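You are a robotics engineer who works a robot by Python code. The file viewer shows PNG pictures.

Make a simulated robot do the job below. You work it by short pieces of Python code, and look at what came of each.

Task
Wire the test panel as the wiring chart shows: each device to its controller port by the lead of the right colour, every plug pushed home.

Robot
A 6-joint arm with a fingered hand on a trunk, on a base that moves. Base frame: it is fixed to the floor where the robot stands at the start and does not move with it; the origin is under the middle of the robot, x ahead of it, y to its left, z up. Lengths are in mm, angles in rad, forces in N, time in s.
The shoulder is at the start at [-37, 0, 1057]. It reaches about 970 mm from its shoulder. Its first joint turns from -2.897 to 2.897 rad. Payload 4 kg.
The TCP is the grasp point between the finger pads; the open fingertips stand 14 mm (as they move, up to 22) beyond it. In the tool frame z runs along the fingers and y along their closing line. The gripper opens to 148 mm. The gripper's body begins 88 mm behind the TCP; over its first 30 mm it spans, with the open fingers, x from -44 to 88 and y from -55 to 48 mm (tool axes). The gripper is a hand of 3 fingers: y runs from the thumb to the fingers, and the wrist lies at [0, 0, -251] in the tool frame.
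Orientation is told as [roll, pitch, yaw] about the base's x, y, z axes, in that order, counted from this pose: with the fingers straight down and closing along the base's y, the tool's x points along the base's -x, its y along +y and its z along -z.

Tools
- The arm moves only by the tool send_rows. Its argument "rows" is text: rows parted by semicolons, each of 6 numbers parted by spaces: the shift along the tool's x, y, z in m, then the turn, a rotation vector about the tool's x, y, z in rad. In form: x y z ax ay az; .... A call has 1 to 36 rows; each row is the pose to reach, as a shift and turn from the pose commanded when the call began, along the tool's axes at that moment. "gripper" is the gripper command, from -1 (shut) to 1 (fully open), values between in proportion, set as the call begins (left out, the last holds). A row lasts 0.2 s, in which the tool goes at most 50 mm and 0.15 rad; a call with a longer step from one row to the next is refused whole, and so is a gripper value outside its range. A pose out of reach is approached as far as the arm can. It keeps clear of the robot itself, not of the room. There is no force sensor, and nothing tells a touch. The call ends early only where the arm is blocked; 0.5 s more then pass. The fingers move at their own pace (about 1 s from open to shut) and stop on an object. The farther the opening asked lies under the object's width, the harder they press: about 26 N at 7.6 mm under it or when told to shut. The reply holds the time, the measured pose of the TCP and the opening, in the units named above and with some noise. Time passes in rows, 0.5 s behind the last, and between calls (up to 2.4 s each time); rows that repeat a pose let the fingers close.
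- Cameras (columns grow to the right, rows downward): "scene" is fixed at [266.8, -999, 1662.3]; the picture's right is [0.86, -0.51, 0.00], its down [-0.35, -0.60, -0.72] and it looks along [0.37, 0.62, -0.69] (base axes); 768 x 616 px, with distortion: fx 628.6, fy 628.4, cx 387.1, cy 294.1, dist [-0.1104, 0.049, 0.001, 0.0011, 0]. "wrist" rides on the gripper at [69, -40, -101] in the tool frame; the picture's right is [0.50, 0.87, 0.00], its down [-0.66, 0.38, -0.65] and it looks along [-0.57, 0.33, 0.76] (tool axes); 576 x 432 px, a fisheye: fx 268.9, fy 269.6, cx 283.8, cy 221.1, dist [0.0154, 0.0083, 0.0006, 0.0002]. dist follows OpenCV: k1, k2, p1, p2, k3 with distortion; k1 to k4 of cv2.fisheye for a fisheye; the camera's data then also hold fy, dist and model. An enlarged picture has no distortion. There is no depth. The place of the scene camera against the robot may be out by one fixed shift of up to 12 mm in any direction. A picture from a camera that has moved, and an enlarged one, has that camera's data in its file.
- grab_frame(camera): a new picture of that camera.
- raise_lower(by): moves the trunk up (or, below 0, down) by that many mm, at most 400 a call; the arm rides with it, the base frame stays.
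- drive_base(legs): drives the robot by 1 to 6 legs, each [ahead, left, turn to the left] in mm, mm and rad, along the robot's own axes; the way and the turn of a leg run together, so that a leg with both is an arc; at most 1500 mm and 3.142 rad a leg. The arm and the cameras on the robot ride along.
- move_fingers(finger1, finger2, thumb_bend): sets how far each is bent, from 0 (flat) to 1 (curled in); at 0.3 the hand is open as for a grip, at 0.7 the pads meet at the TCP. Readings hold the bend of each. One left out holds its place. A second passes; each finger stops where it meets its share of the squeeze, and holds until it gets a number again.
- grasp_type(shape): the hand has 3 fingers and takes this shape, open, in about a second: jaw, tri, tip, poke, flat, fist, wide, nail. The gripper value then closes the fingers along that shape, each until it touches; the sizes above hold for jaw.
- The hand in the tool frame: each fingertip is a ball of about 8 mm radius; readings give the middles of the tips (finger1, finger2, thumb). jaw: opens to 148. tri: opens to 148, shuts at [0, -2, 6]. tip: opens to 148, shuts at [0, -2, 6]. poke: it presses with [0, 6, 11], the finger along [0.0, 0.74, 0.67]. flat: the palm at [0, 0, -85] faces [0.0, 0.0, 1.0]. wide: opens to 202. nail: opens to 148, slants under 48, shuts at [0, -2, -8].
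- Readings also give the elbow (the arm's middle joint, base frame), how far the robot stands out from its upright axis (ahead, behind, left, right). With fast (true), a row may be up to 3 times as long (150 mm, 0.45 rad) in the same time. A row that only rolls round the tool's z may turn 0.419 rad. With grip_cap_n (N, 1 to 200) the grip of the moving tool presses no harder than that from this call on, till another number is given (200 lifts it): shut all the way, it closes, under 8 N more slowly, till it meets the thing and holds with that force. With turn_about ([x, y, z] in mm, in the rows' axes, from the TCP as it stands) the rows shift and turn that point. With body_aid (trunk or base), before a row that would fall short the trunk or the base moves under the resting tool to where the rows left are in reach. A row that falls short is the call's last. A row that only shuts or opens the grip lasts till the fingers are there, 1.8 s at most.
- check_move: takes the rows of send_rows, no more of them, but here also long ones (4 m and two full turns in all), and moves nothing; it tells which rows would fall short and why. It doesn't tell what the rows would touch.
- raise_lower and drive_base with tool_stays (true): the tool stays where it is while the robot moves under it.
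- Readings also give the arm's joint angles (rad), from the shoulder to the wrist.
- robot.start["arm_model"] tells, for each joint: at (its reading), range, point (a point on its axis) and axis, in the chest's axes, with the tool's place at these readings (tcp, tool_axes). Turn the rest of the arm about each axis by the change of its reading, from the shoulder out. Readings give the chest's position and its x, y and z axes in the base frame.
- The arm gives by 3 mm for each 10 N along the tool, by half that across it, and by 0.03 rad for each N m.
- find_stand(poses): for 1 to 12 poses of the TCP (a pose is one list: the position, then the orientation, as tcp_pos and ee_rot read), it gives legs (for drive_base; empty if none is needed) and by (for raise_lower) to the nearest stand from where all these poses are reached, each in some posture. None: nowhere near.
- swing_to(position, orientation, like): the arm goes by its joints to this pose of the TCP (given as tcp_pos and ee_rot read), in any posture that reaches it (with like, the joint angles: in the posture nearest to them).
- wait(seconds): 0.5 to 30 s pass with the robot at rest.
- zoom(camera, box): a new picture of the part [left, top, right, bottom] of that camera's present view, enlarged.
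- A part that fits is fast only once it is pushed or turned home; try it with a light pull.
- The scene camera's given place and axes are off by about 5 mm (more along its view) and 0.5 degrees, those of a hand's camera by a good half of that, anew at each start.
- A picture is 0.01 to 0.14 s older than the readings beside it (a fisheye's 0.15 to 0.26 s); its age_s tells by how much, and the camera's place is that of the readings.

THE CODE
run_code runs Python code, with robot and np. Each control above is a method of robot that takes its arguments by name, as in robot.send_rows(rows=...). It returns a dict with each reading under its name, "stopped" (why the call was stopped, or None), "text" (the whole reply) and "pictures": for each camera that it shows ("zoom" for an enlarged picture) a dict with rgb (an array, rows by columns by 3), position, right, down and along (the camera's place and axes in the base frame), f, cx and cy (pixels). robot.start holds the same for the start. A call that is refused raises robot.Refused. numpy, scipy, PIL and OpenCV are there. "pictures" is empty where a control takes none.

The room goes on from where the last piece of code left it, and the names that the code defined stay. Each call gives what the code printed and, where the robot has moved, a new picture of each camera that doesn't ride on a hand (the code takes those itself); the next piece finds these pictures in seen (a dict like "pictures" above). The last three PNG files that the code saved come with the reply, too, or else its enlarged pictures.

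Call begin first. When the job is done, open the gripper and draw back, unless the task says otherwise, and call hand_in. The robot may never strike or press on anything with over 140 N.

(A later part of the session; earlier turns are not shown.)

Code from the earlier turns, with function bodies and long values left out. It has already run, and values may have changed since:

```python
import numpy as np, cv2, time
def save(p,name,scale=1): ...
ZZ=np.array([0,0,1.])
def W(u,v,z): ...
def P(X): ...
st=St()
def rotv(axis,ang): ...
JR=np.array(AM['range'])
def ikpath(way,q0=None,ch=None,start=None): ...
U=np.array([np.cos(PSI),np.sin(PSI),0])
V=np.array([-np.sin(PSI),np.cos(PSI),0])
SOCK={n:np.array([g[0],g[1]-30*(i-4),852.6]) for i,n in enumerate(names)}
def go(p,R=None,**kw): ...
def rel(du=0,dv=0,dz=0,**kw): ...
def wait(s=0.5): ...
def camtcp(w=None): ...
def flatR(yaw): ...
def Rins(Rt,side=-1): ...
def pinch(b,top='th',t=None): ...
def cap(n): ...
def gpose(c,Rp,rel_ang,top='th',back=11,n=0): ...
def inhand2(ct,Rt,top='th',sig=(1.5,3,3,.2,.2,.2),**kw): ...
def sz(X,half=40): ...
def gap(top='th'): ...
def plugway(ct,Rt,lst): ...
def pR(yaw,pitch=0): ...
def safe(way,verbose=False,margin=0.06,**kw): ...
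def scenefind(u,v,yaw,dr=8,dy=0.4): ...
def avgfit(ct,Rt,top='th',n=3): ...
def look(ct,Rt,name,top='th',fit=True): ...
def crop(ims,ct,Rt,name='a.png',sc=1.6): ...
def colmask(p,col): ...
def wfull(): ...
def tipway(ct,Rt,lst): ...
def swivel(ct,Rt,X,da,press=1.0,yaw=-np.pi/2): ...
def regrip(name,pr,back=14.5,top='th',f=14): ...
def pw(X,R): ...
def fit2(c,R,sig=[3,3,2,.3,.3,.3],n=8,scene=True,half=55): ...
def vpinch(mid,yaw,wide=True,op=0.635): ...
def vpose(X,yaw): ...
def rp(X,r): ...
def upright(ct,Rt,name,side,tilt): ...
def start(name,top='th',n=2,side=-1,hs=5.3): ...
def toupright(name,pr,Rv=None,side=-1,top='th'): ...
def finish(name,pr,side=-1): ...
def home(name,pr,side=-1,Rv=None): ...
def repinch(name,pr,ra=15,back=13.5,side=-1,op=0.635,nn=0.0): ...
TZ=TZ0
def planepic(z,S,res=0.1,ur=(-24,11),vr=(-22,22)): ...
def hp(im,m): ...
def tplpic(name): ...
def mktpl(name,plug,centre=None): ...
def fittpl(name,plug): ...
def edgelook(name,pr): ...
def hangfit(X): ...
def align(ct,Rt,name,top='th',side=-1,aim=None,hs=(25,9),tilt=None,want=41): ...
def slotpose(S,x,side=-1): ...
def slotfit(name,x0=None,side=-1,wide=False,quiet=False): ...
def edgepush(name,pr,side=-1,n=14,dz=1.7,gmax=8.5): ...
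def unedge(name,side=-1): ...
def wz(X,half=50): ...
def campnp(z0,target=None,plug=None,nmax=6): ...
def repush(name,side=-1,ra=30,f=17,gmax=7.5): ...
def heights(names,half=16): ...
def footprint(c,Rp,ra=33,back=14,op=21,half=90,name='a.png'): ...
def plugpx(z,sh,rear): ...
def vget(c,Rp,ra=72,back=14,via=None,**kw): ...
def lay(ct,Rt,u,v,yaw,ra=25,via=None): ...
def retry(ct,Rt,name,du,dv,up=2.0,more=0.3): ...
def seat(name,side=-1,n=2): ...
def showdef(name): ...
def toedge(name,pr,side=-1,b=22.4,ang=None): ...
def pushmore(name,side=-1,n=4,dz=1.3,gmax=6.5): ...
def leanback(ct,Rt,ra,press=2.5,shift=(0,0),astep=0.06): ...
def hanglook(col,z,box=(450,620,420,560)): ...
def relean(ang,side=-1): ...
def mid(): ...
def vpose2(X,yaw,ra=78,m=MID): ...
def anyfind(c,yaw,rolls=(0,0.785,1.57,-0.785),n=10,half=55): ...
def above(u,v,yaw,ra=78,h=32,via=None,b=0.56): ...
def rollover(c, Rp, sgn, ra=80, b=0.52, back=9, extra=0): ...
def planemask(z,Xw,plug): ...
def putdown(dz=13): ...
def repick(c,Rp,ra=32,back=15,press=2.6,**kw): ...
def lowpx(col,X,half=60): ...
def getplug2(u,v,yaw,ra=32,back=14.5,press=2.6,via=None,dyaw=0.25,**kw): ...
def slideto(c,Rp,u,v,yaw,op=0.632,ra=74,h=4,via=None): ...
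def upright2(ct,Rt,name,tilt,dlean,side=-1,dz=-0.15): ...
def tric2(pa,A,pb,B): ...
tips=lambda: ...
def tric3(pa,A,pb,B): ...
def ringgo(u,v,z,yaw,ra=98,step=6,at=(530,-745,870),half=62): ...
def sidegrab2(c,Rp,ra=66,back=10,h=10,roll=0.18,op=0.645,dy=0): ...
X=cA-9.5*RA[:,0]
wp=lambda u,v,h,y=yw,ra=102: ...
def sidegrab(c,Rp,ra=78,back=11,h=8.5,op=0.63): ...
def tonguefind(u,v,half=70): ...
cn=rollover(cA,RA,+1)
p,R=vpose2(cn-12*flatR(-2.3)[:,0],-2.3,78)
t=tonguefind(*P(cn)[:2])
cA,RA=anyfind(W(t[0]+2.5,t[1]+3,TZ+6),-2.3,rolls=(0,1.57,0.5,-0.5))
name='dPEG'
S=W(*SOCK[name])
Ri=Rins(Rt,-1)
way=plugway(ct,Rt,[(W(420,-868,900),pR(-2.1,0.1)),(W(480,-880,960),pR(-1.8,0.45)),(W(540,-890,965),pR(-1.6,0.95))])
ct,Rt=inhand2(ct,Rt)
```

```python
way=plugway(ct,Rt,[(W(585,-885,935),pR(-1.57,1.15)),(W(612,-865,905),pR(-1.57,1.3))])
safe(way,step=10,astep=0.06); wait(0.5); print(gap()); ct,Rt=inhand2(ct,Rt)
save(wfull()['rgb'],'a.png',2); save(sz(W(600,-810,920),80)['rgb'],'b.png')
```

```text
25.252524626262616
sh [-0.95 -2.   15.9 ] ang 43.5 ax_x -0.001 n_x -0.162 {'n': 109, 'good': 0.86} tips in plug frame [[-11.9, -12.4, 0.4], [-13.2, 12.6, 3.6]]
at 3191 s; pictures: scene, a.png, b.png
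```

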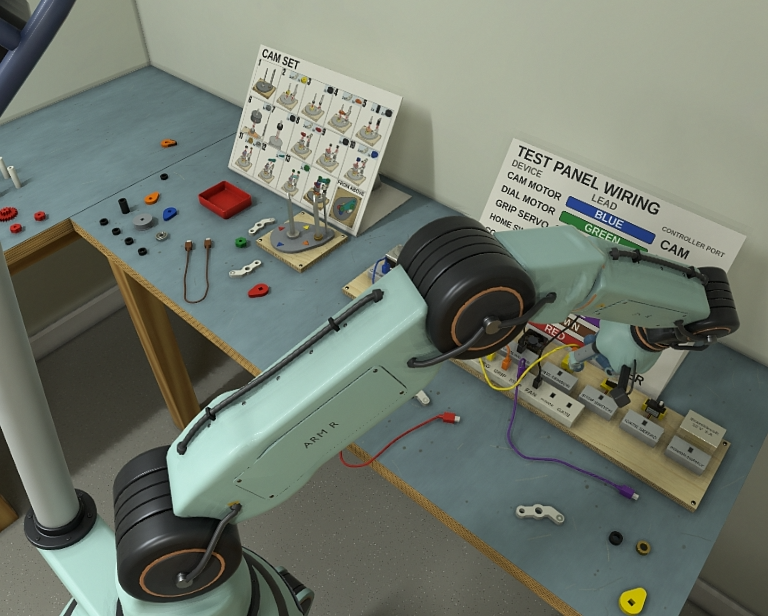

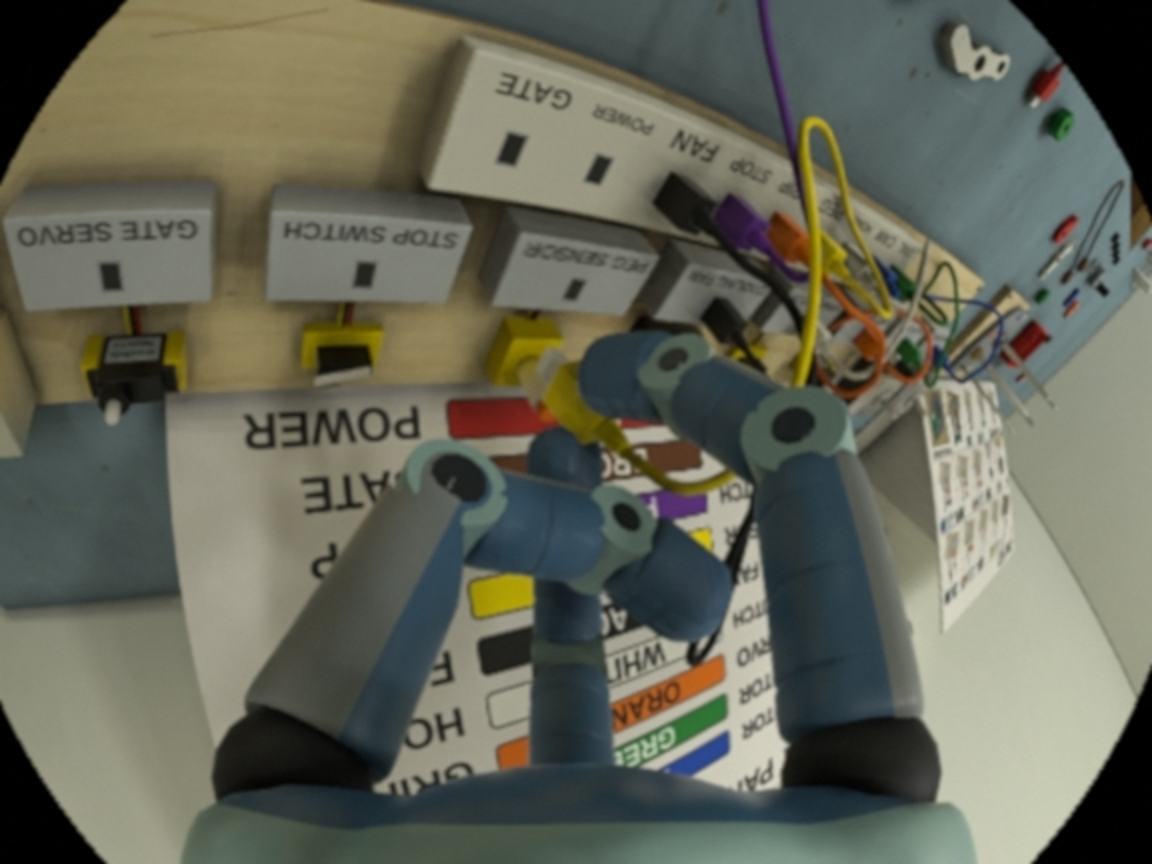

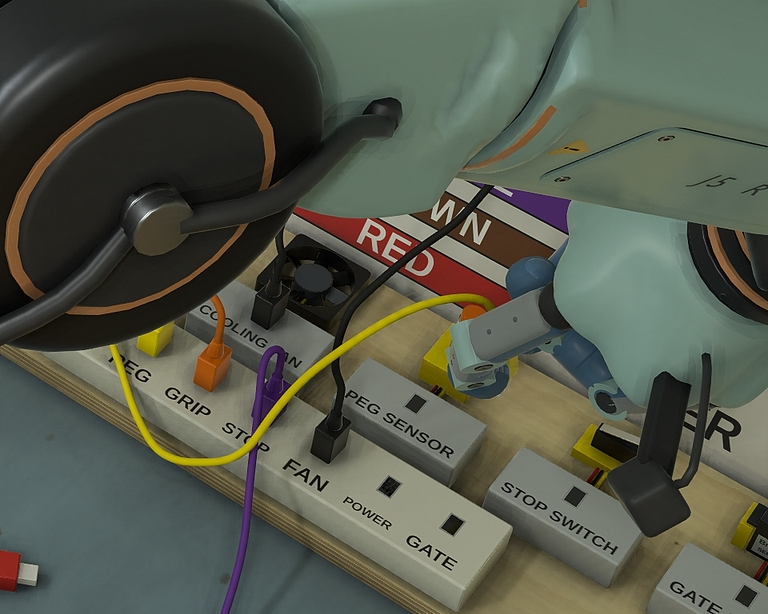

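```python
src='''
def align(ct,Rt,name,top='th',side=-1,aim=None,hs=(25,9),tilt=None,want=41,utilt=0):
    S=W(*SOCK[name]); ims=[]; st.tpl=None; aim=aim or (0.1*side,0.15*side)
    ang=lambda Rt: np.degrees(np.arctan2(-Rt[1,0],Rt[2,0]))
    TL=lambda Rt: float(np.clip(np.radians(ang(Rt)-want),0,0.2)) if tilt is None else tilt
    RI=lambda Rt: rotv(V,-utilt)@rotv(U,side*TL(Rt))@Rins(Rt,side)
    for h in hs:
        Ri=RI(Rt); tip=ct+8*Rt[:,0]
        safe([(S+ZZ*h-Ri@tip,Ri)],step=12,astep=0.06,free=(h>10)); wait(0.5)
        if h>10: ct,Rt=inhand2(ct,Rt,top,sig=(1,2,2,.15,.1,.1))
        ct,Rt=avgfit(ct,Rt,top)
    mktpl(name,(ct,Rt)); st.tpl=name; st.tilt=tl=TL(Rt)
    ct,Rt=look(ct,Rt,name,top,fit=False)
    dR=RI(Rt)@st.Rm.T; tip=ct+8*Rt[:,0]; p0,R0_=st.cmd; R1=dR@R0_
    go(p0+R0_@tip-R1@tip+W(aim[0]-st.d[0],aim[1]-st.d[1],4-st.d[2]),R1); wait(0.5); ct,Rt=look(ct,Rt,name,top)
    for h in (2.3+2*tl,1.3+2*tl):
        rel((aim[0]-st.d[0])*0.8,(aim[1]-st.d[1])*0.8,h-st.d[2]); wait(0.5); ct,Rt=look(ct,Rt,name,top)
    ims.append(st.im)
    rel((aim[0]-st.d[0])*0.7,(aim[1]-st.d[1])*0.7,-0.2-st.d[2]); wait(0.5); look(ct,Rt,name,top,fit=False); ims.append(st.im)
    rel(0,0,-1.3); wait(0.5); look(ct,Rt,name,top,fit=False); ims.append(st.im)
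    crop(ims,ct,Rt); print('tilt',round(tl,2))
    return ct,Rt
'''
exec(src); open('lib27.py','w').write(src)
ct,Rt=align(ct,Rt,name,aim=(-0.3,-0.15),hs=(24,9),tilt=0.08,utilt=0.09)
save(wfull()['rgb'],'c.png',2)
```

```text
sh [-0.96 -1.79 16.04] ang 42.3 ax_x -0.005 n_x -0.15 {'n': 108, 'good': 0.88} tips in plug frame [[-12.0, -12.3, 0.6], [-13.1, 12.7, 3.4]]
avgfit [-1.   -1.76 16.07] sd [0.03 0.01 0.06] {'n': 108, 'good': 0.91} tips in plug frame [[-12.0, -12.4, 0.6], [-13.1, 12.7, 3.4]]
avgfit [-1.17 -1.49 16.38] sd [0.01 0.   0.02] {'n': 106, 'good': 0.93} tips in plug frame [[-12.1, -12.5, 0.8], [-13.2, 12.6, 3.5]]
tip [-0.5   1.91 10.5 ] diff [-0.79  1.38  1.56] lean [ 0.092 -0.061] tw -0.002 moved [0.08 0.05 0.02] 0.93 pnp 3 0.03 (True, 0.97)
tip [-0.44 -0.07  4.07] diff [-0.92  1.45  1.63] lean [ 0.093 -0.074] tw -0.011 moved [0.1  0.07 0.04] 0.99 pnp 3 0.02 (True, 0.96)
tip [ 0.31 -0.76  1.98] diff [-0.29  0.83  1.15] lean [ 0.092 -0.074] tw -0.01 moved [0.12 0.08 0.04] 0.99 pnp 3 0.04 (True, 0.95)
tip [-0.47 -0.2   2.27] diff [-0.58  0.9   1.95] lean [ 0.094 -0.075] tw -0.011 moved [0.14 0.1  0.04] 0.99 pnp 3 0.03 (True, 0.97)
tip [ 0.26  0.44 -0.51] diff [0.03 1.5  1.64] lean [ 0.093 -0.075] tw -0.011 moved [0.62 0.41 0.27] 0.95 pnp 3 0.04 (True, 0.94)
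tip [-0.29 -0.29 -0.94] diff [-0.53  0.77  2.51] lean [ 0.093 -0.075] tw -0.011 moved [0.7  0.56 0.62] 0.95 pnp 3 0.03 (True, 0.96)
tilt 0.08
at 3200 s; pictures: scene, a.png, c.png
```

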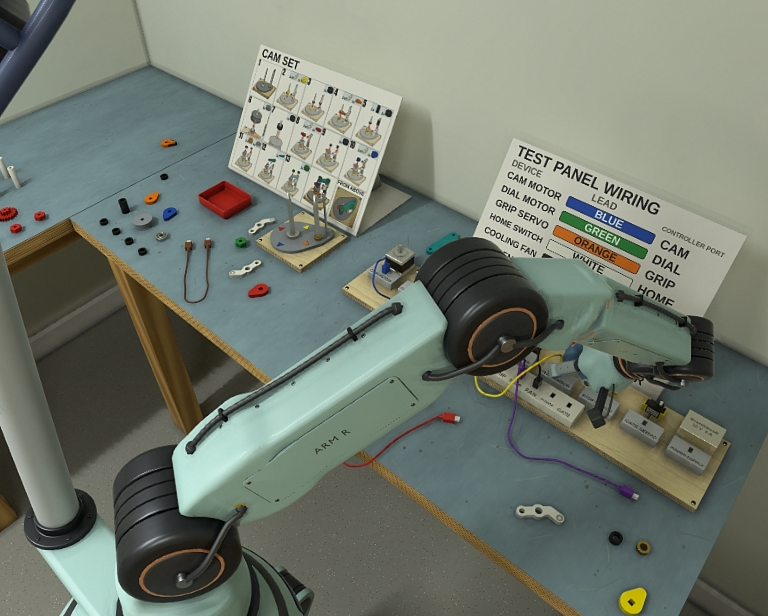

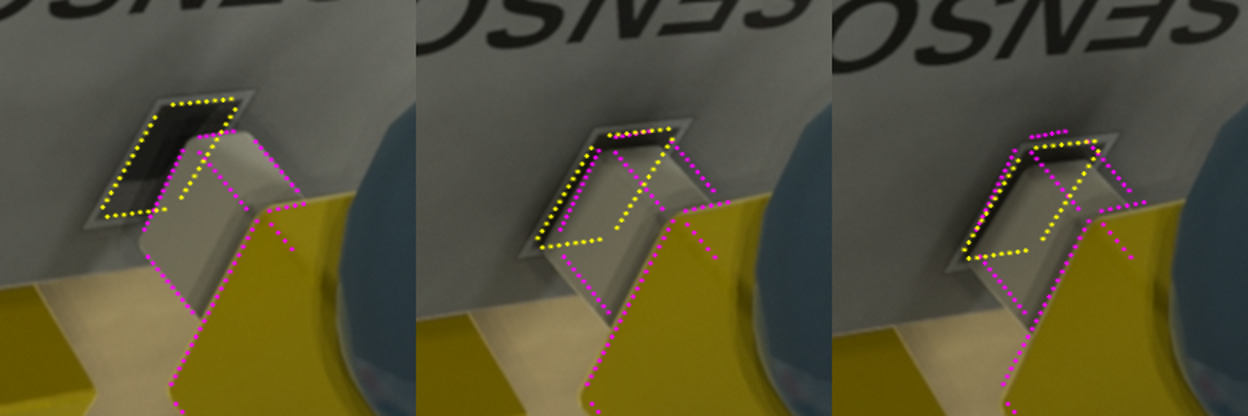

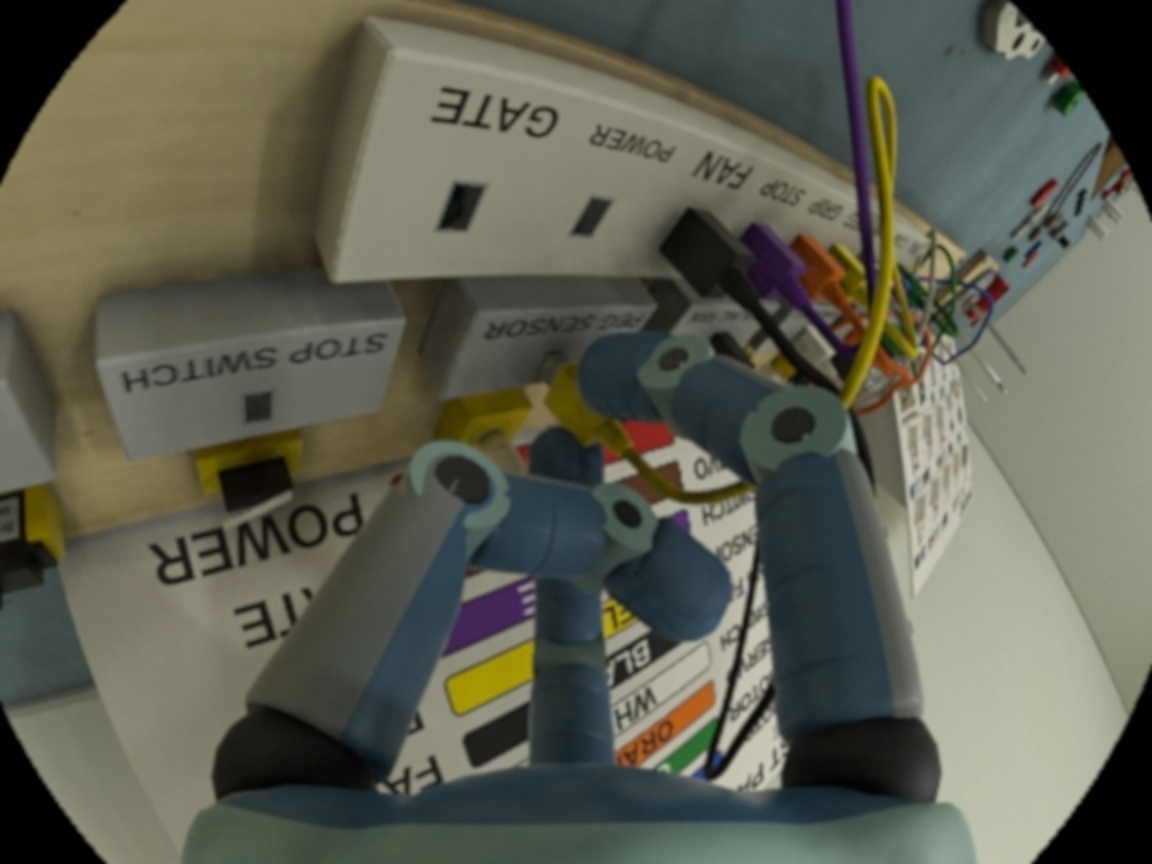

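```python
c2,R2=look(ct,Rt,name); i0=st.im
pr=slotfit(name,[0.09,-0.075,0.8,0,0,0],-1); save(np.hstack([i0,st.im]),'a.png'); save(wz(S+ZZ*3,16)['rgb'],'b.png')
```

```text
tip [-0.17 -0.96 -0.25] diff [-0.52  0.77  2.5 ] lean [ 0.107 -0.102] tw 0.0 moved [0.69 0.56 0.61] 0.93 pnp 3 0.03 (True, 0.96)
dPEG h 7.1 lean [ 0.09 -0.12] tw -0.01 off [ 0.6 -0.4] sc 0.76 pin [-12.8  -1.3   3.1] gap 26.4 give [-0.5  0.7  2.5] pnp 3
at 3200 s; pictures: a.png, b.png
```

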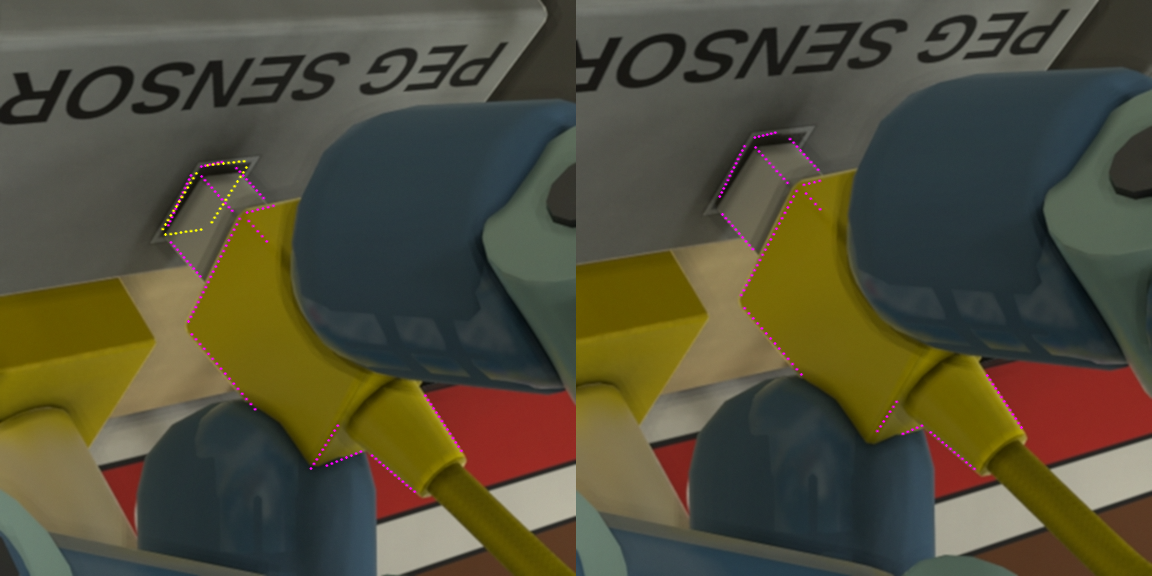

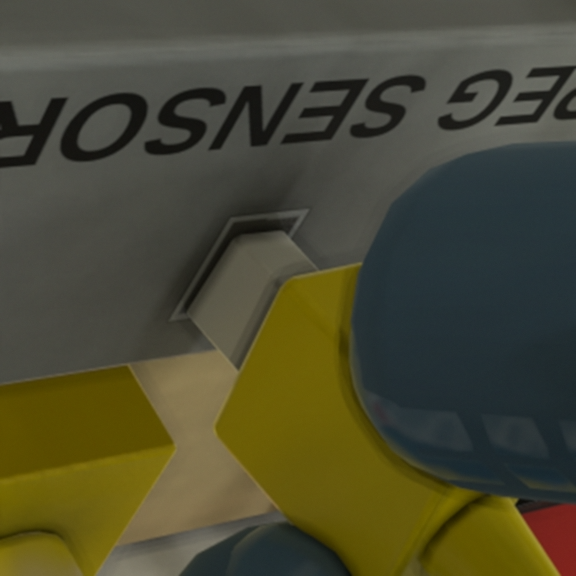

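```python
rel(0,0,2.5); wait(0.5); ct,Rt=look(c2,R2,name); 
rel(-0.55-st.d[0],-0.1-st.d[1],0.9-st.d[2]); wait(0.5); ct,Rt=look(ct,Rt,name); i0=st.im
rel((-0.55-st.d[0])*0.8,(-0.1-st.d[1])*0.8,-1.9); wait(0.5); look(ct,Rt,name); 
pr=slotfit(name,[0.09,-0.1,1.2,0,0,0],-1); save(np.hstack([i0,st.im]),'a.png')
```

```text
tip [-0.07 -0.93  0.73] diff [-0.61  0.51  1.59] lean [ 0.109 -0.093] tw 0.0 moved [0.38 0.43 0.57] 0.99 pnp 3 0.02 (True, 0.9)
tip [-0.1  -0.43  0.49] diff [-0.43  0.76  1.13] lean [ 0.122 -0.111] tw 0.006 moved [0.59 0.44 0.05] 0.94 pnp 3 0.02 (True, 0.97)
tip [ 0.06 -0.17 -0.54] diff [-0.04  1.05  1.73] lean [ 0.125 -0.13 ] tw 0.004 moved [0.35 0.28 0.28] 1.0 pnp 3 0.03 (True, 0.97)
dPEG h 6.8 lean [ 0.1  -0.18] tw -0.01 off [ 0.3 -0.3] sc 0.76 pin [-13.3  -1.1   3.6] gap 25.8 give [-0.1  0.9  1.7] pnp 3
at 3204 s; pictures: scene, a.png
```

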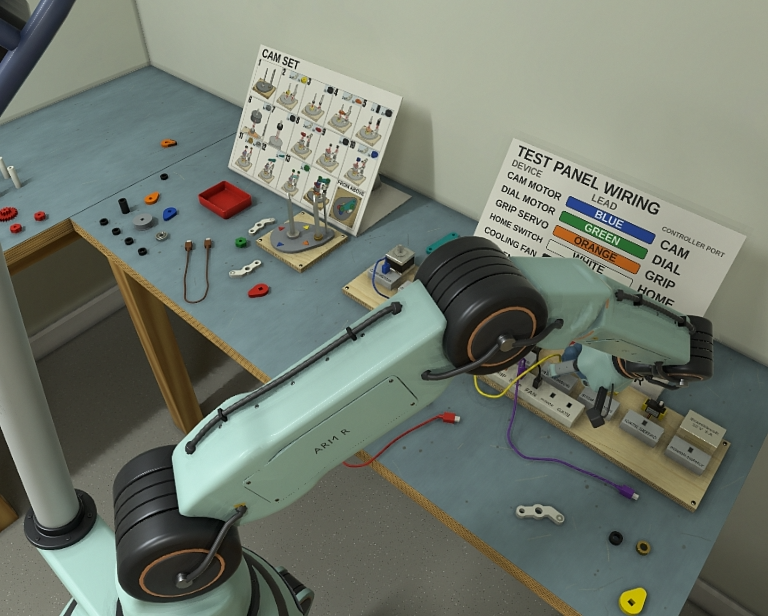

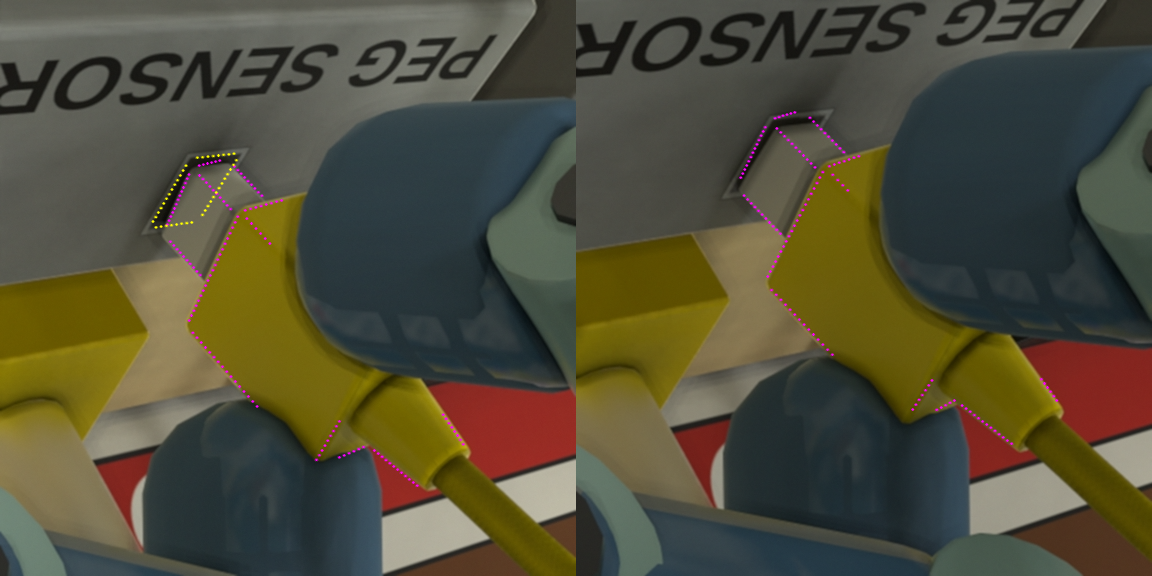

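```python
rel(0.2,-1.8,-0.3,step=1.5); wait(0.5); pr=slotfit(name,[0.1,-0.1,1.2,0,0,0],-1)
pr=seat(name,n=3)
```

```text
dPEG h 6.9 lean [ 0.11 -0.11] tw -0.02 off [ 0.3 -0.3] sc 0.76 pin [-13.6  -1.2   4. ] gap 25.8 give [-0.7  0.7  2.2] pnp 3
dPEG h 6.9 lean [ 0.11 -0.11] tw -0.01 off [ 0.3 -0.3] sc 0.77 pin [-13.5  -1.2   3.9] gap 25.8 give [-0.7  0.7  2.2] pnp 3
dPEG h 6.3 lean [0.08 0.02] tw 0.04 off [ 0.3 -0.1] sc 0.8 pin [-13.1  -1.1   3.2] gap 25.4 give [-0.5  0.6  2. ] pnp 3
dPEG h 6.1 lean [0.06 0.02] tw 0.02 off [ 0.4 -0.3] sc 0.79 pin [-12.4  -0.6   3. ] gap 25.4 give [-0.8  0.5  2.2] pnp 3
dPEG h 6.1 lean [ 0.01 -0.01] tw -0.0 off [ 0.4 -0.2] sc 0.8 pin [-11.8  -0.2   2.8] gap 24.8 give [-0.8  0.5  3. ] pnp 3
at 3211 s; pictures: scene, a.png
```

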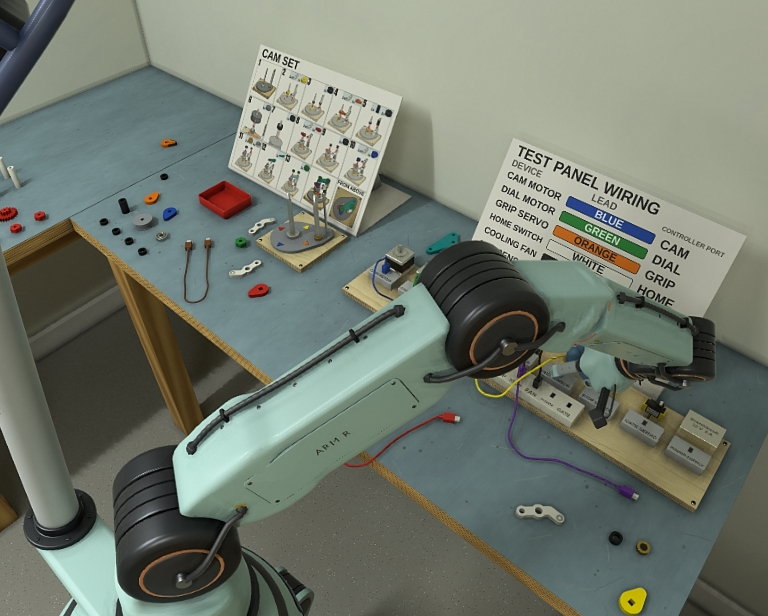

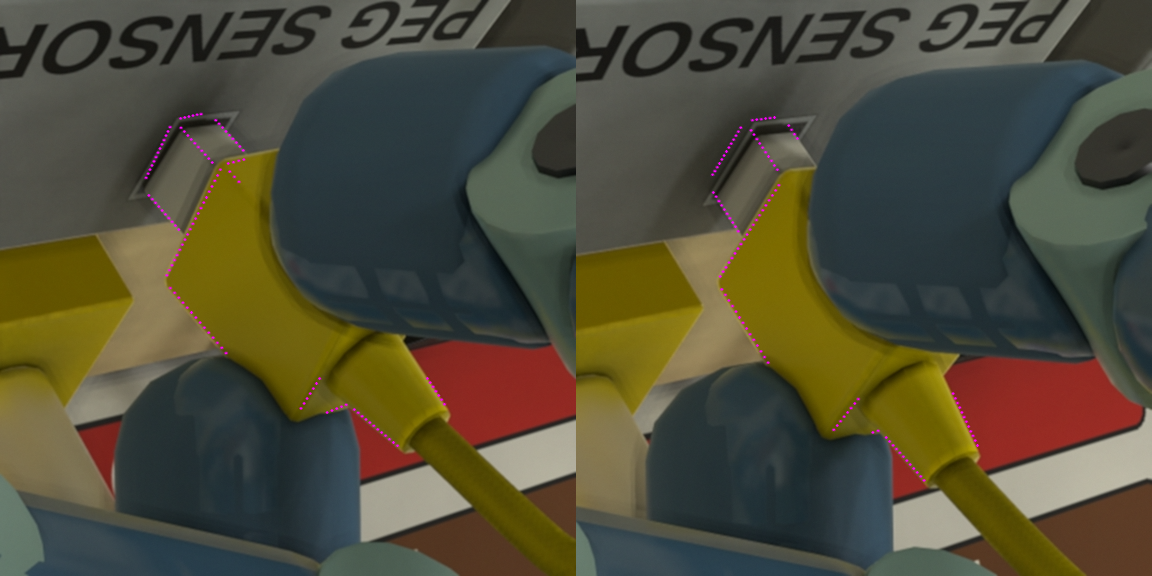

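```python
st.give[2]-=0.6
pr=toedge(name,pr,ang=38); print(st.pin, st.h)
```

```text
dPEG h 6.3 lean [ 0.18 -0.04] tw -0.07 off [ 0.6 -0.4] sc 0.84 pin [-24.    4.1  -0.8] gap 35.0 give [-0.5  1.   1.7] pnp 3
   want [-5.  -0.2 -0.7]
dPEG h 6.2 lean [ 0.06 -0.01] tw -0.05 off [ 0.5 -0.1] sc 0.85 pin [-23.7  -0.7   0.4] gap 21.1 give [-0.7  1.   1.6] pnp 3
[-23.744  -0.736   0.4  ] 6.191116281621362
at 3218 s; pictures: scene, b.png
```

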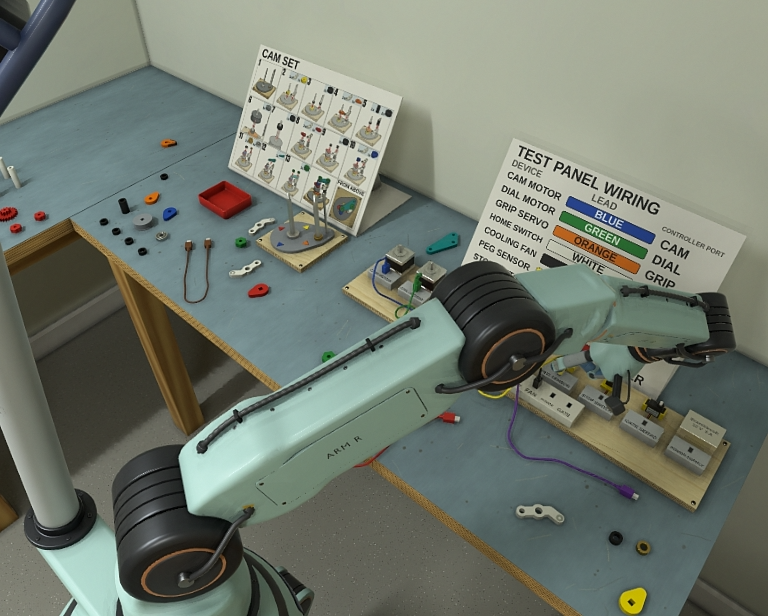

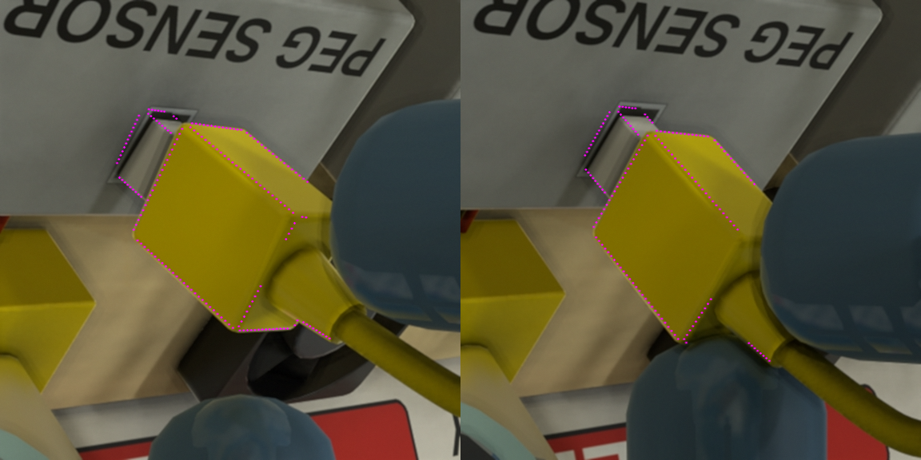

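```python
pr=edgepush(name,pr,gmax=9)
```

```text
dPEG h 6.8 lean [0.03 0.02] tw -0.05 off [ 0.6 -0.4] sc 0.83 pin [-23.4  -0.4  -0.3] gap 21.1 give [-0.8  0.9  1.9] pnp 3
dPEG h 6.2 lean [0.   0.01] tw -0.01 off [ 0.7 -0.3] sc 0.84 pin [-24.2  -1.    0.1] gap 19.5 give [-0.9  0.8  2.4] pnp 3
dPEG h 6.1 lean [0.01 0.02] tw -0.01 off [ 0.5 -0.3] sc 0.85 pin [-23.7  -0.2  -0.7] gap 20.1 give [-0.8  0.5  3.3] pnp 3
dPEG h 6.6 lean [0.04 0.07] tw -0.0 off [ 0.4 -0.2] sc 0.84 pin [-22.5   1.1  -2. ] gap 20.1 give [-0.6  0.1  4.4] pnp 3
dPEG h 4.7 lean [-0.01 -0.01] tw -0.03 off [0.2 0. ] sc 0.87 pin [-22.7   0.2  -0.6] gap 19.8 give [-1.   0.   4.4] pnp 3
dPEG h 3.5 lean [-0.06 -0.07] tw -0.04 off [0.2 0.1] sc 0.88 pin [-22.6  -0.7   0.9] gap 19.8 give [-0.4  0.3  4.8] pnp 3
dPEG h 3.3 lean [-0.02 -0.01] tw -0.03 off [ 0.2 -0. ] sc 0.88 pin [-22.4  -0.9  -0.3] gap 18.7 give [-0.3  0.1  5.7] pnp 3
dPEG h -0.2 lean [-0.06 -0.03] tw -0.04 off [-0.1  0.1] sc 0.87 pin [-22.8  -2.    0.5] gap 18.7 give [-0.5  0.   4.4] pnp 3
dPEG h -0.2 lean [-0.04 -0.01] tw -0.04 off [-0.1  0.2] sc 0.86 pin [-21.8  -1.4  -0.3] gap 19.1 give [-0.5 -0.1  5.3] pnp 3
at 3228 s; pictures: scene, a.png
```

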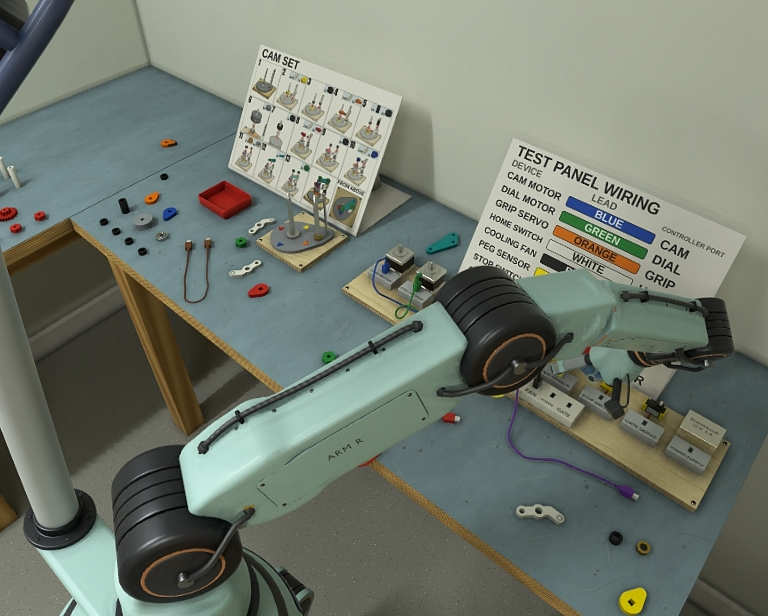

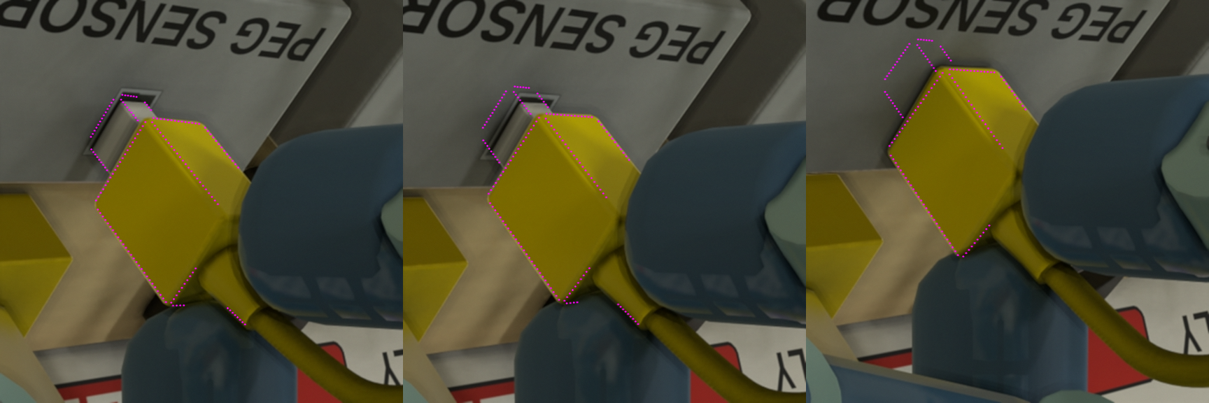

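```python
rel(0,0,-1.8,step=2); wait(0.5); g=P(camtcp()[0]-st.cmd[0])[2]; print('last give',round(g,1))
rel(0,0,max(0,g-1.8),step=3); cap(20); pinch(0.685); rel(-1,-4,7,step=3); pinch(0.65); rel(0,-4,4,step=3); pinch(0.61); wait(0.5)
pr=slotfit(name,[0,0,7.6,0,0,0],-1); save(st.im,'b.png',0.8); st.tpl=None; save(wfull()['rgb'],'c.png',2)
```

```text
last give 6.1
dPEG h -0.1 lean [0.01 0.01] tw -0.02 off [-0.   0.1] sc 0.82 pin [-32.7  -0.7   1.9] gap 42.0 give [-0.4  0.1  1.1] pnp 3
at 3236 s; pictures: scene, b.png, c.png
```

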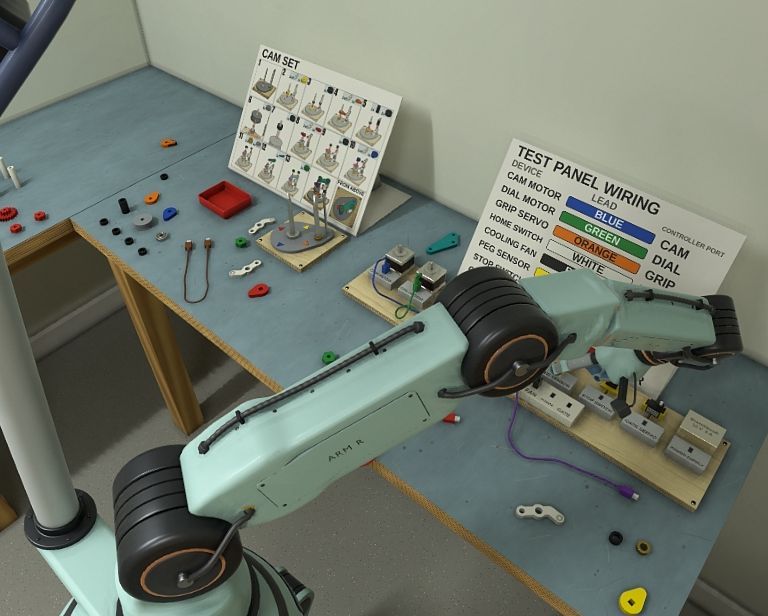

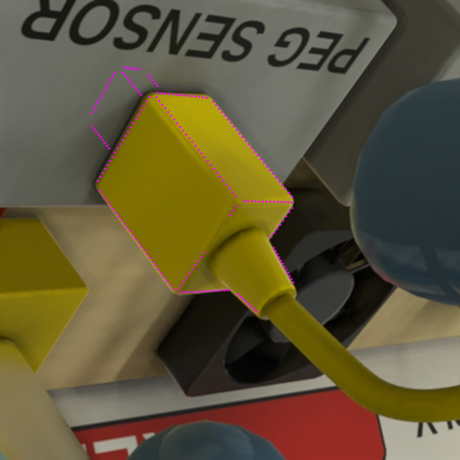

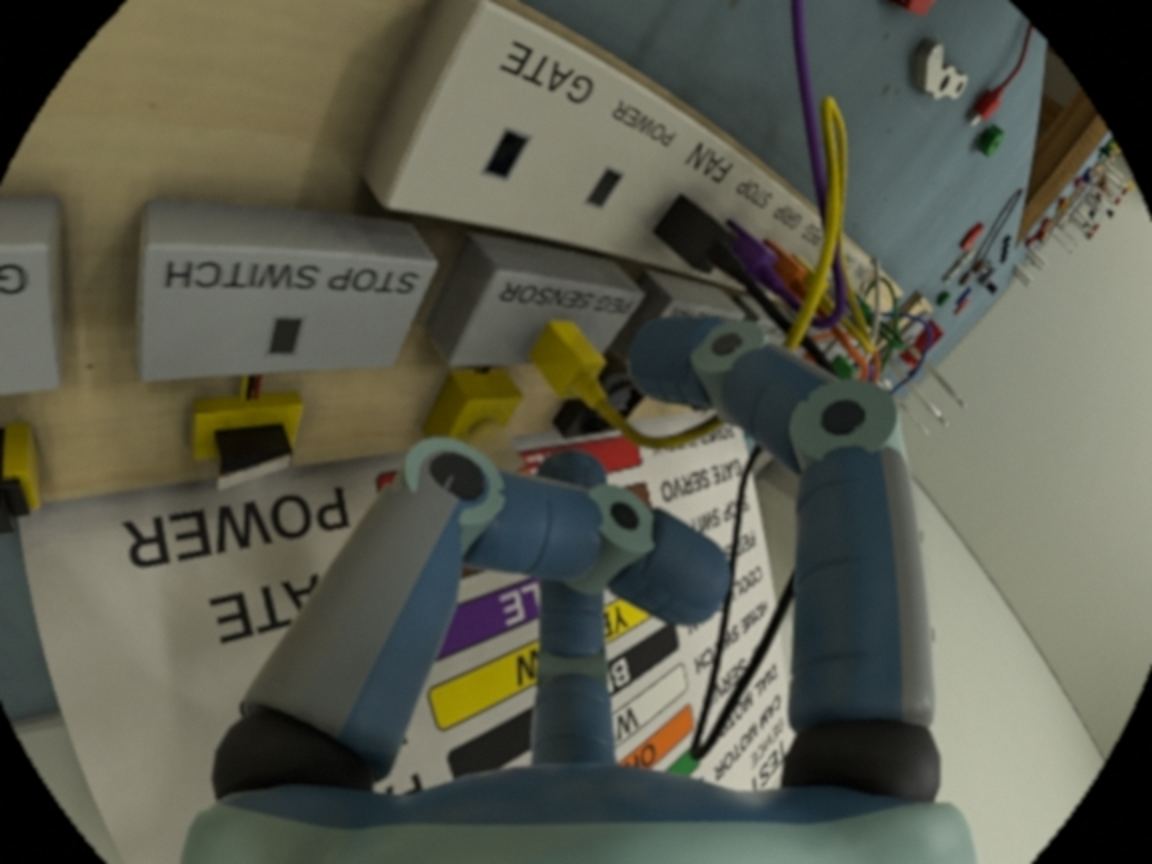

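```python
rel(0,-22,14,step=8); rel(0,-30,25,step=12); rel(-40,-10,80,step=25,free=True)
p,R=vpose2(W(430,-640,1060),-1.6,80); safe([(W(470,-850,1060),vpose2(X,-1.6,100)[1]),(p,R)],free=True,astep=0.1); wait(0.5)
save(sz(W(560,-830,880),110)['rgb'],'a.png'); save(wfull()['rgb'],'b.png',2)
```

```text
at 3243 s; pictures: scene, a.png, b.png
```

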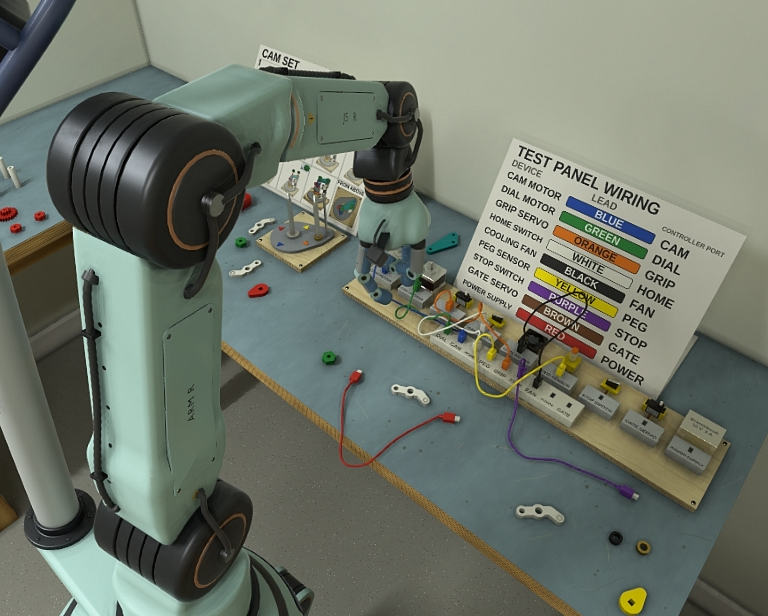

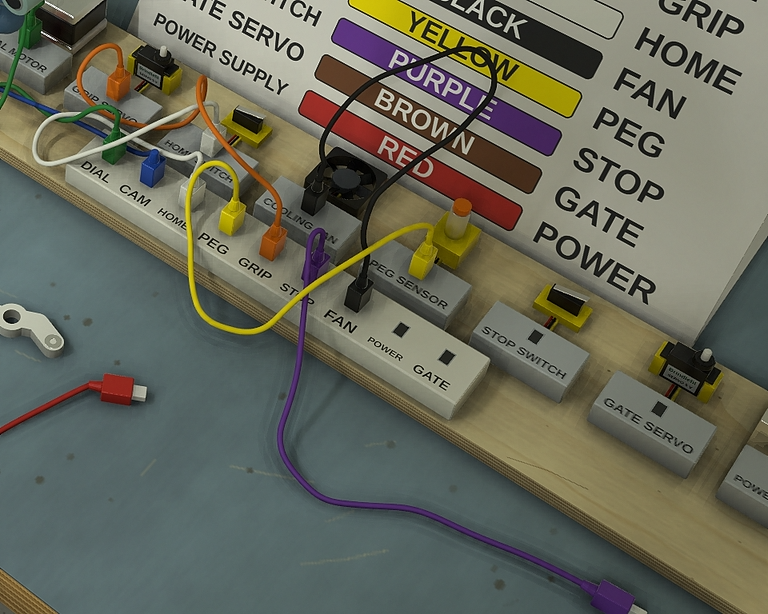

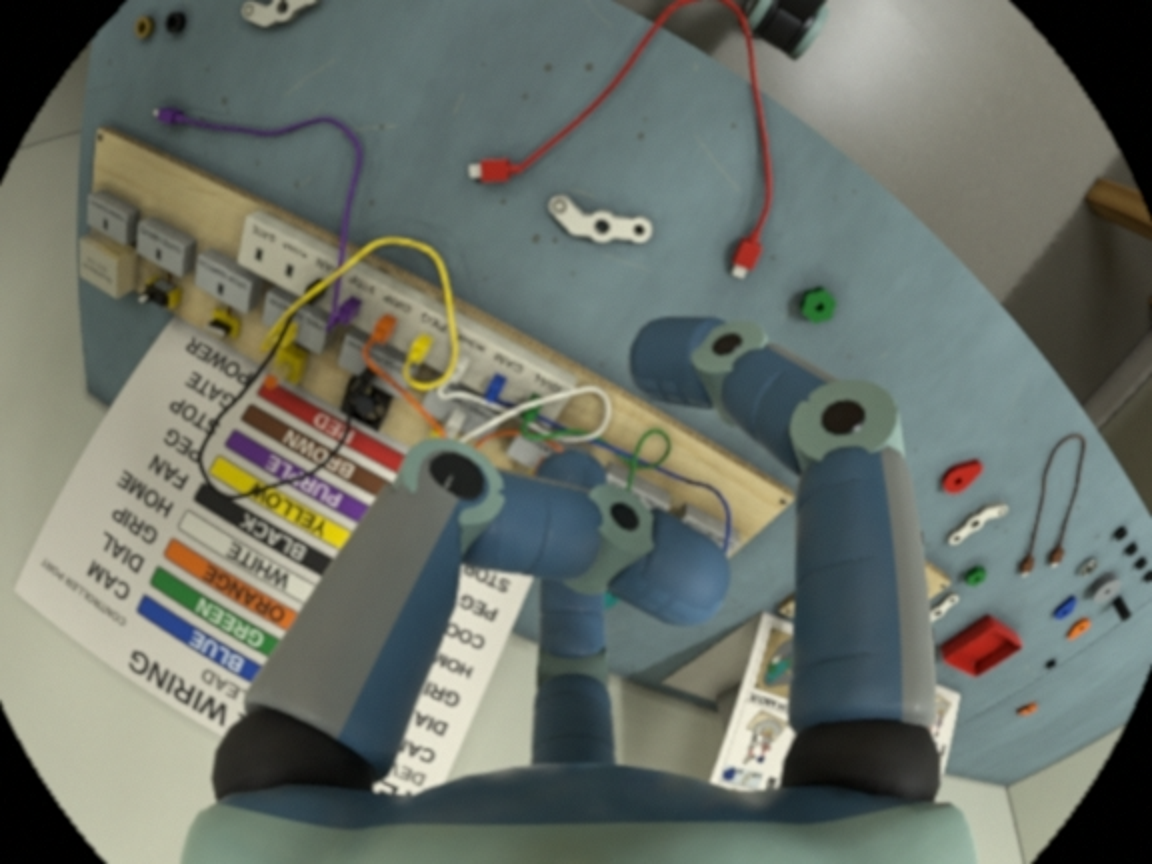

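```python
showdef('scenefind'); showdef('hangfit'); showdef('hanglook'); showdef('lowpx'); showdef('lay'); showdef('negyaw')
c,Rp=scenefind(453,-742,-1.15); save(st.im,'a.png')
```

```text
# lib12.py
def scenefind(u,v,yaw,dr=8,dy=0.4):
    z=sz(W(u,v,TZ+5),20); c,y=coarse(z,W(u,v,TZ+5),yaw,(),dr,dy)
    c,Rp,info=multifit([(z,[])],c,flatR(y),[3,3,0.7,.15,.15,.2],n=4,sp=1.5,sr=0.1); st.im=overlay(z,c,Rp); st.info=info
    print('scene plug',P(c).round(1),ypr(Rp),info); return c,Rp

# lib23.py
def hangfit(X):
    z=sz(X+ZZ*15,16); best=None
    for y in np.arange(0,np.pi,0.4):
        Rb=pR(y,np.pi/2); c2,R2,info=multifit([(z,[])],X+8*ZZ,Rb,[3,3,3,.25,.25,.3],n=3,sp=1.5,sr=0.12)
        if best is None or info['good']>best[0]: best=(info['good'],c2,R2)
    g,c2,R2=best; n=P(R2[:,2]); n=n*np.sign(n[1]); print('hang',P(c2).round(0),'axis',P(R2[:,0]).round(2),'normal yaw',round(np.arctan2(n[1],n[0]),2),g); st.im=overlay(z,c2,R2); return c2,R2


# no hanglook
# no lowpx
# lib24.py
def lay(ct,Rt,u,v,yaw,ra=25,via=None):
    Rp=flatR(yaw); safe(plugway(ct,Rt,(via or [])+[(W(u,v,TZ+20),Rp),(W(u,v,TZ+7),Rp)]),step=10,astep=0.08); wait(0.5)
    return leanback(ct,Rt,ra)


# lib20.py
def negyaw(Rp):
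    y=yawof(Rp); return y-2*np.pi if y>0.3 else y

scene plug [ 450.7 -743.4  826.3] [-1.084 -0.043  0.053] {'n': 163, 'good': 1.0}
at 3243 s; pictures: a.png
```

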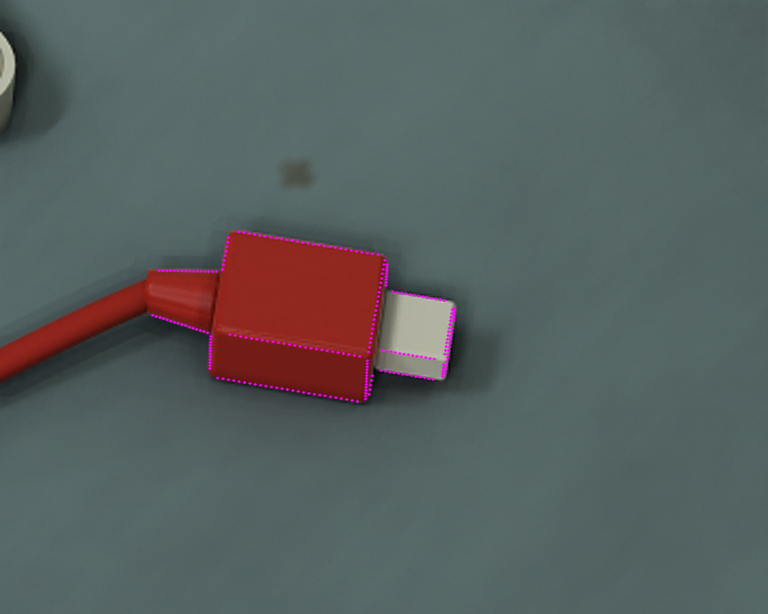

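```python
cA,RA=slideto(c,Rp,432,-803,-1.0)
save(sz(W(420,-720,830),100)['rgb'],'a.png')
```

```text
plug [ 450.  -743.   826.1] [-1.052 -0.001  0.036] {'n': 164, 'good': 1.0} low 1.2 e [-1.  -0.7 -1.2]
ez [-0.3 -0.2 -0.5] at table 1.6 6 30.6; 8 24.8; 25.0
sh [ 2.38 -5.61 10.02] ang 75.2 ax_x 0.082 n_x 0.171 {'n': 104, 'good': 1.0} tips in plug frame [[-11.5, -12.8, 3.0], [-11.9, 12.1, 1.2]]
24.97758995579838
plug [ 434.1 -800.2  826.3] [-0.915 -0.014  0.042] {'n': 187, 'good': 1.0} low 1.8 e [-1.2 -1.2  0.6]
at 3269 s; pictures: scene, b.png, a.png
```

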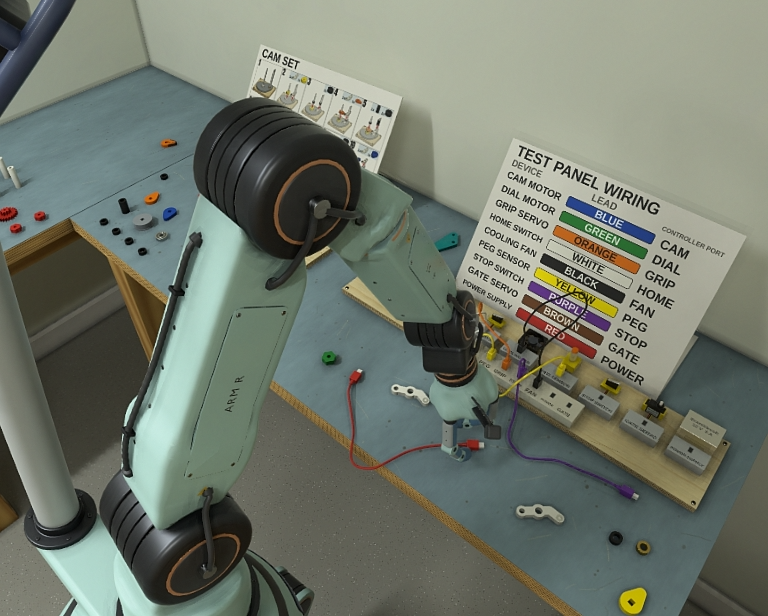

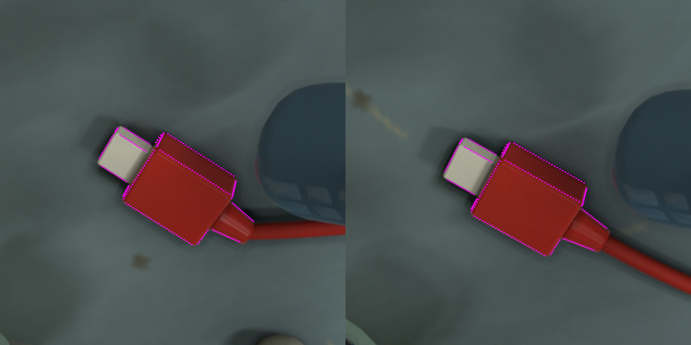

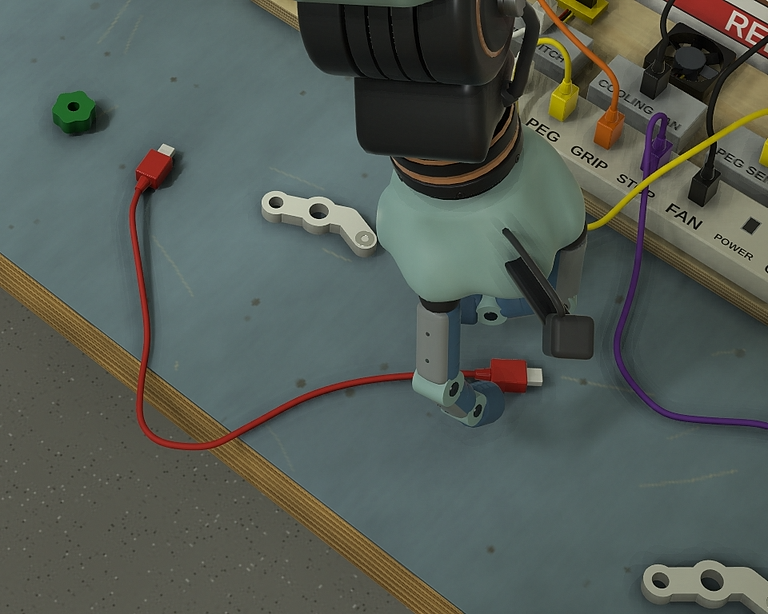

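```python
p,R=gpose(cA,flatR(-0.915),32,'th',12,3); q=ikpath([(p+ZZ*60,R),(p,R)],start=st.cmd); print(q[-1].round(2), JR.round(2).T)
ct,Rt=getplug2(434.1,-800.2,-0.915,ra=32,back=14.8,op=0.63)
```

```text
[-0.22  0.52  0.    2.51 -2.03  1.07  0.05  0.  ] [[-2.86 -1.47  0.    0.03 -2.86 -2.01 -3.  ]
 [ 2.86  2.06  0.    2.57  2.86  2.01  3.  ]]
[[ 0.04  0.19  0.    2.35 -1.23  0.38 -1.05  0.  ]
 [-0.05  0.19  0.    2.44 -1.65  0.54 -0.57  0.  ]
 [-0.15  0.23  0.    2.5  -1.84  0.76 -0.31  0.  ]
 [-0.23  0.31  0.    2.54 -1.92  1.   -0.15  0.  ]] [-0.23  0.31  0.    2.54 -1.92  1.   -0.15  0.  ]
Traceback (most recent call last):
  File "code449", line 2, in <module>
    ct,Rt=getplug2(434.1,-800.2,-0.915,ra=32,back=14.8,op=0.63)
          ~~~~~~~~^^^^^^^^^^^^^^^^^^^^^^^^^^^^^^^^^^^^^^^^^^^^^
RuntimeError: path not safe
at 3270 s; pictures: scene
```

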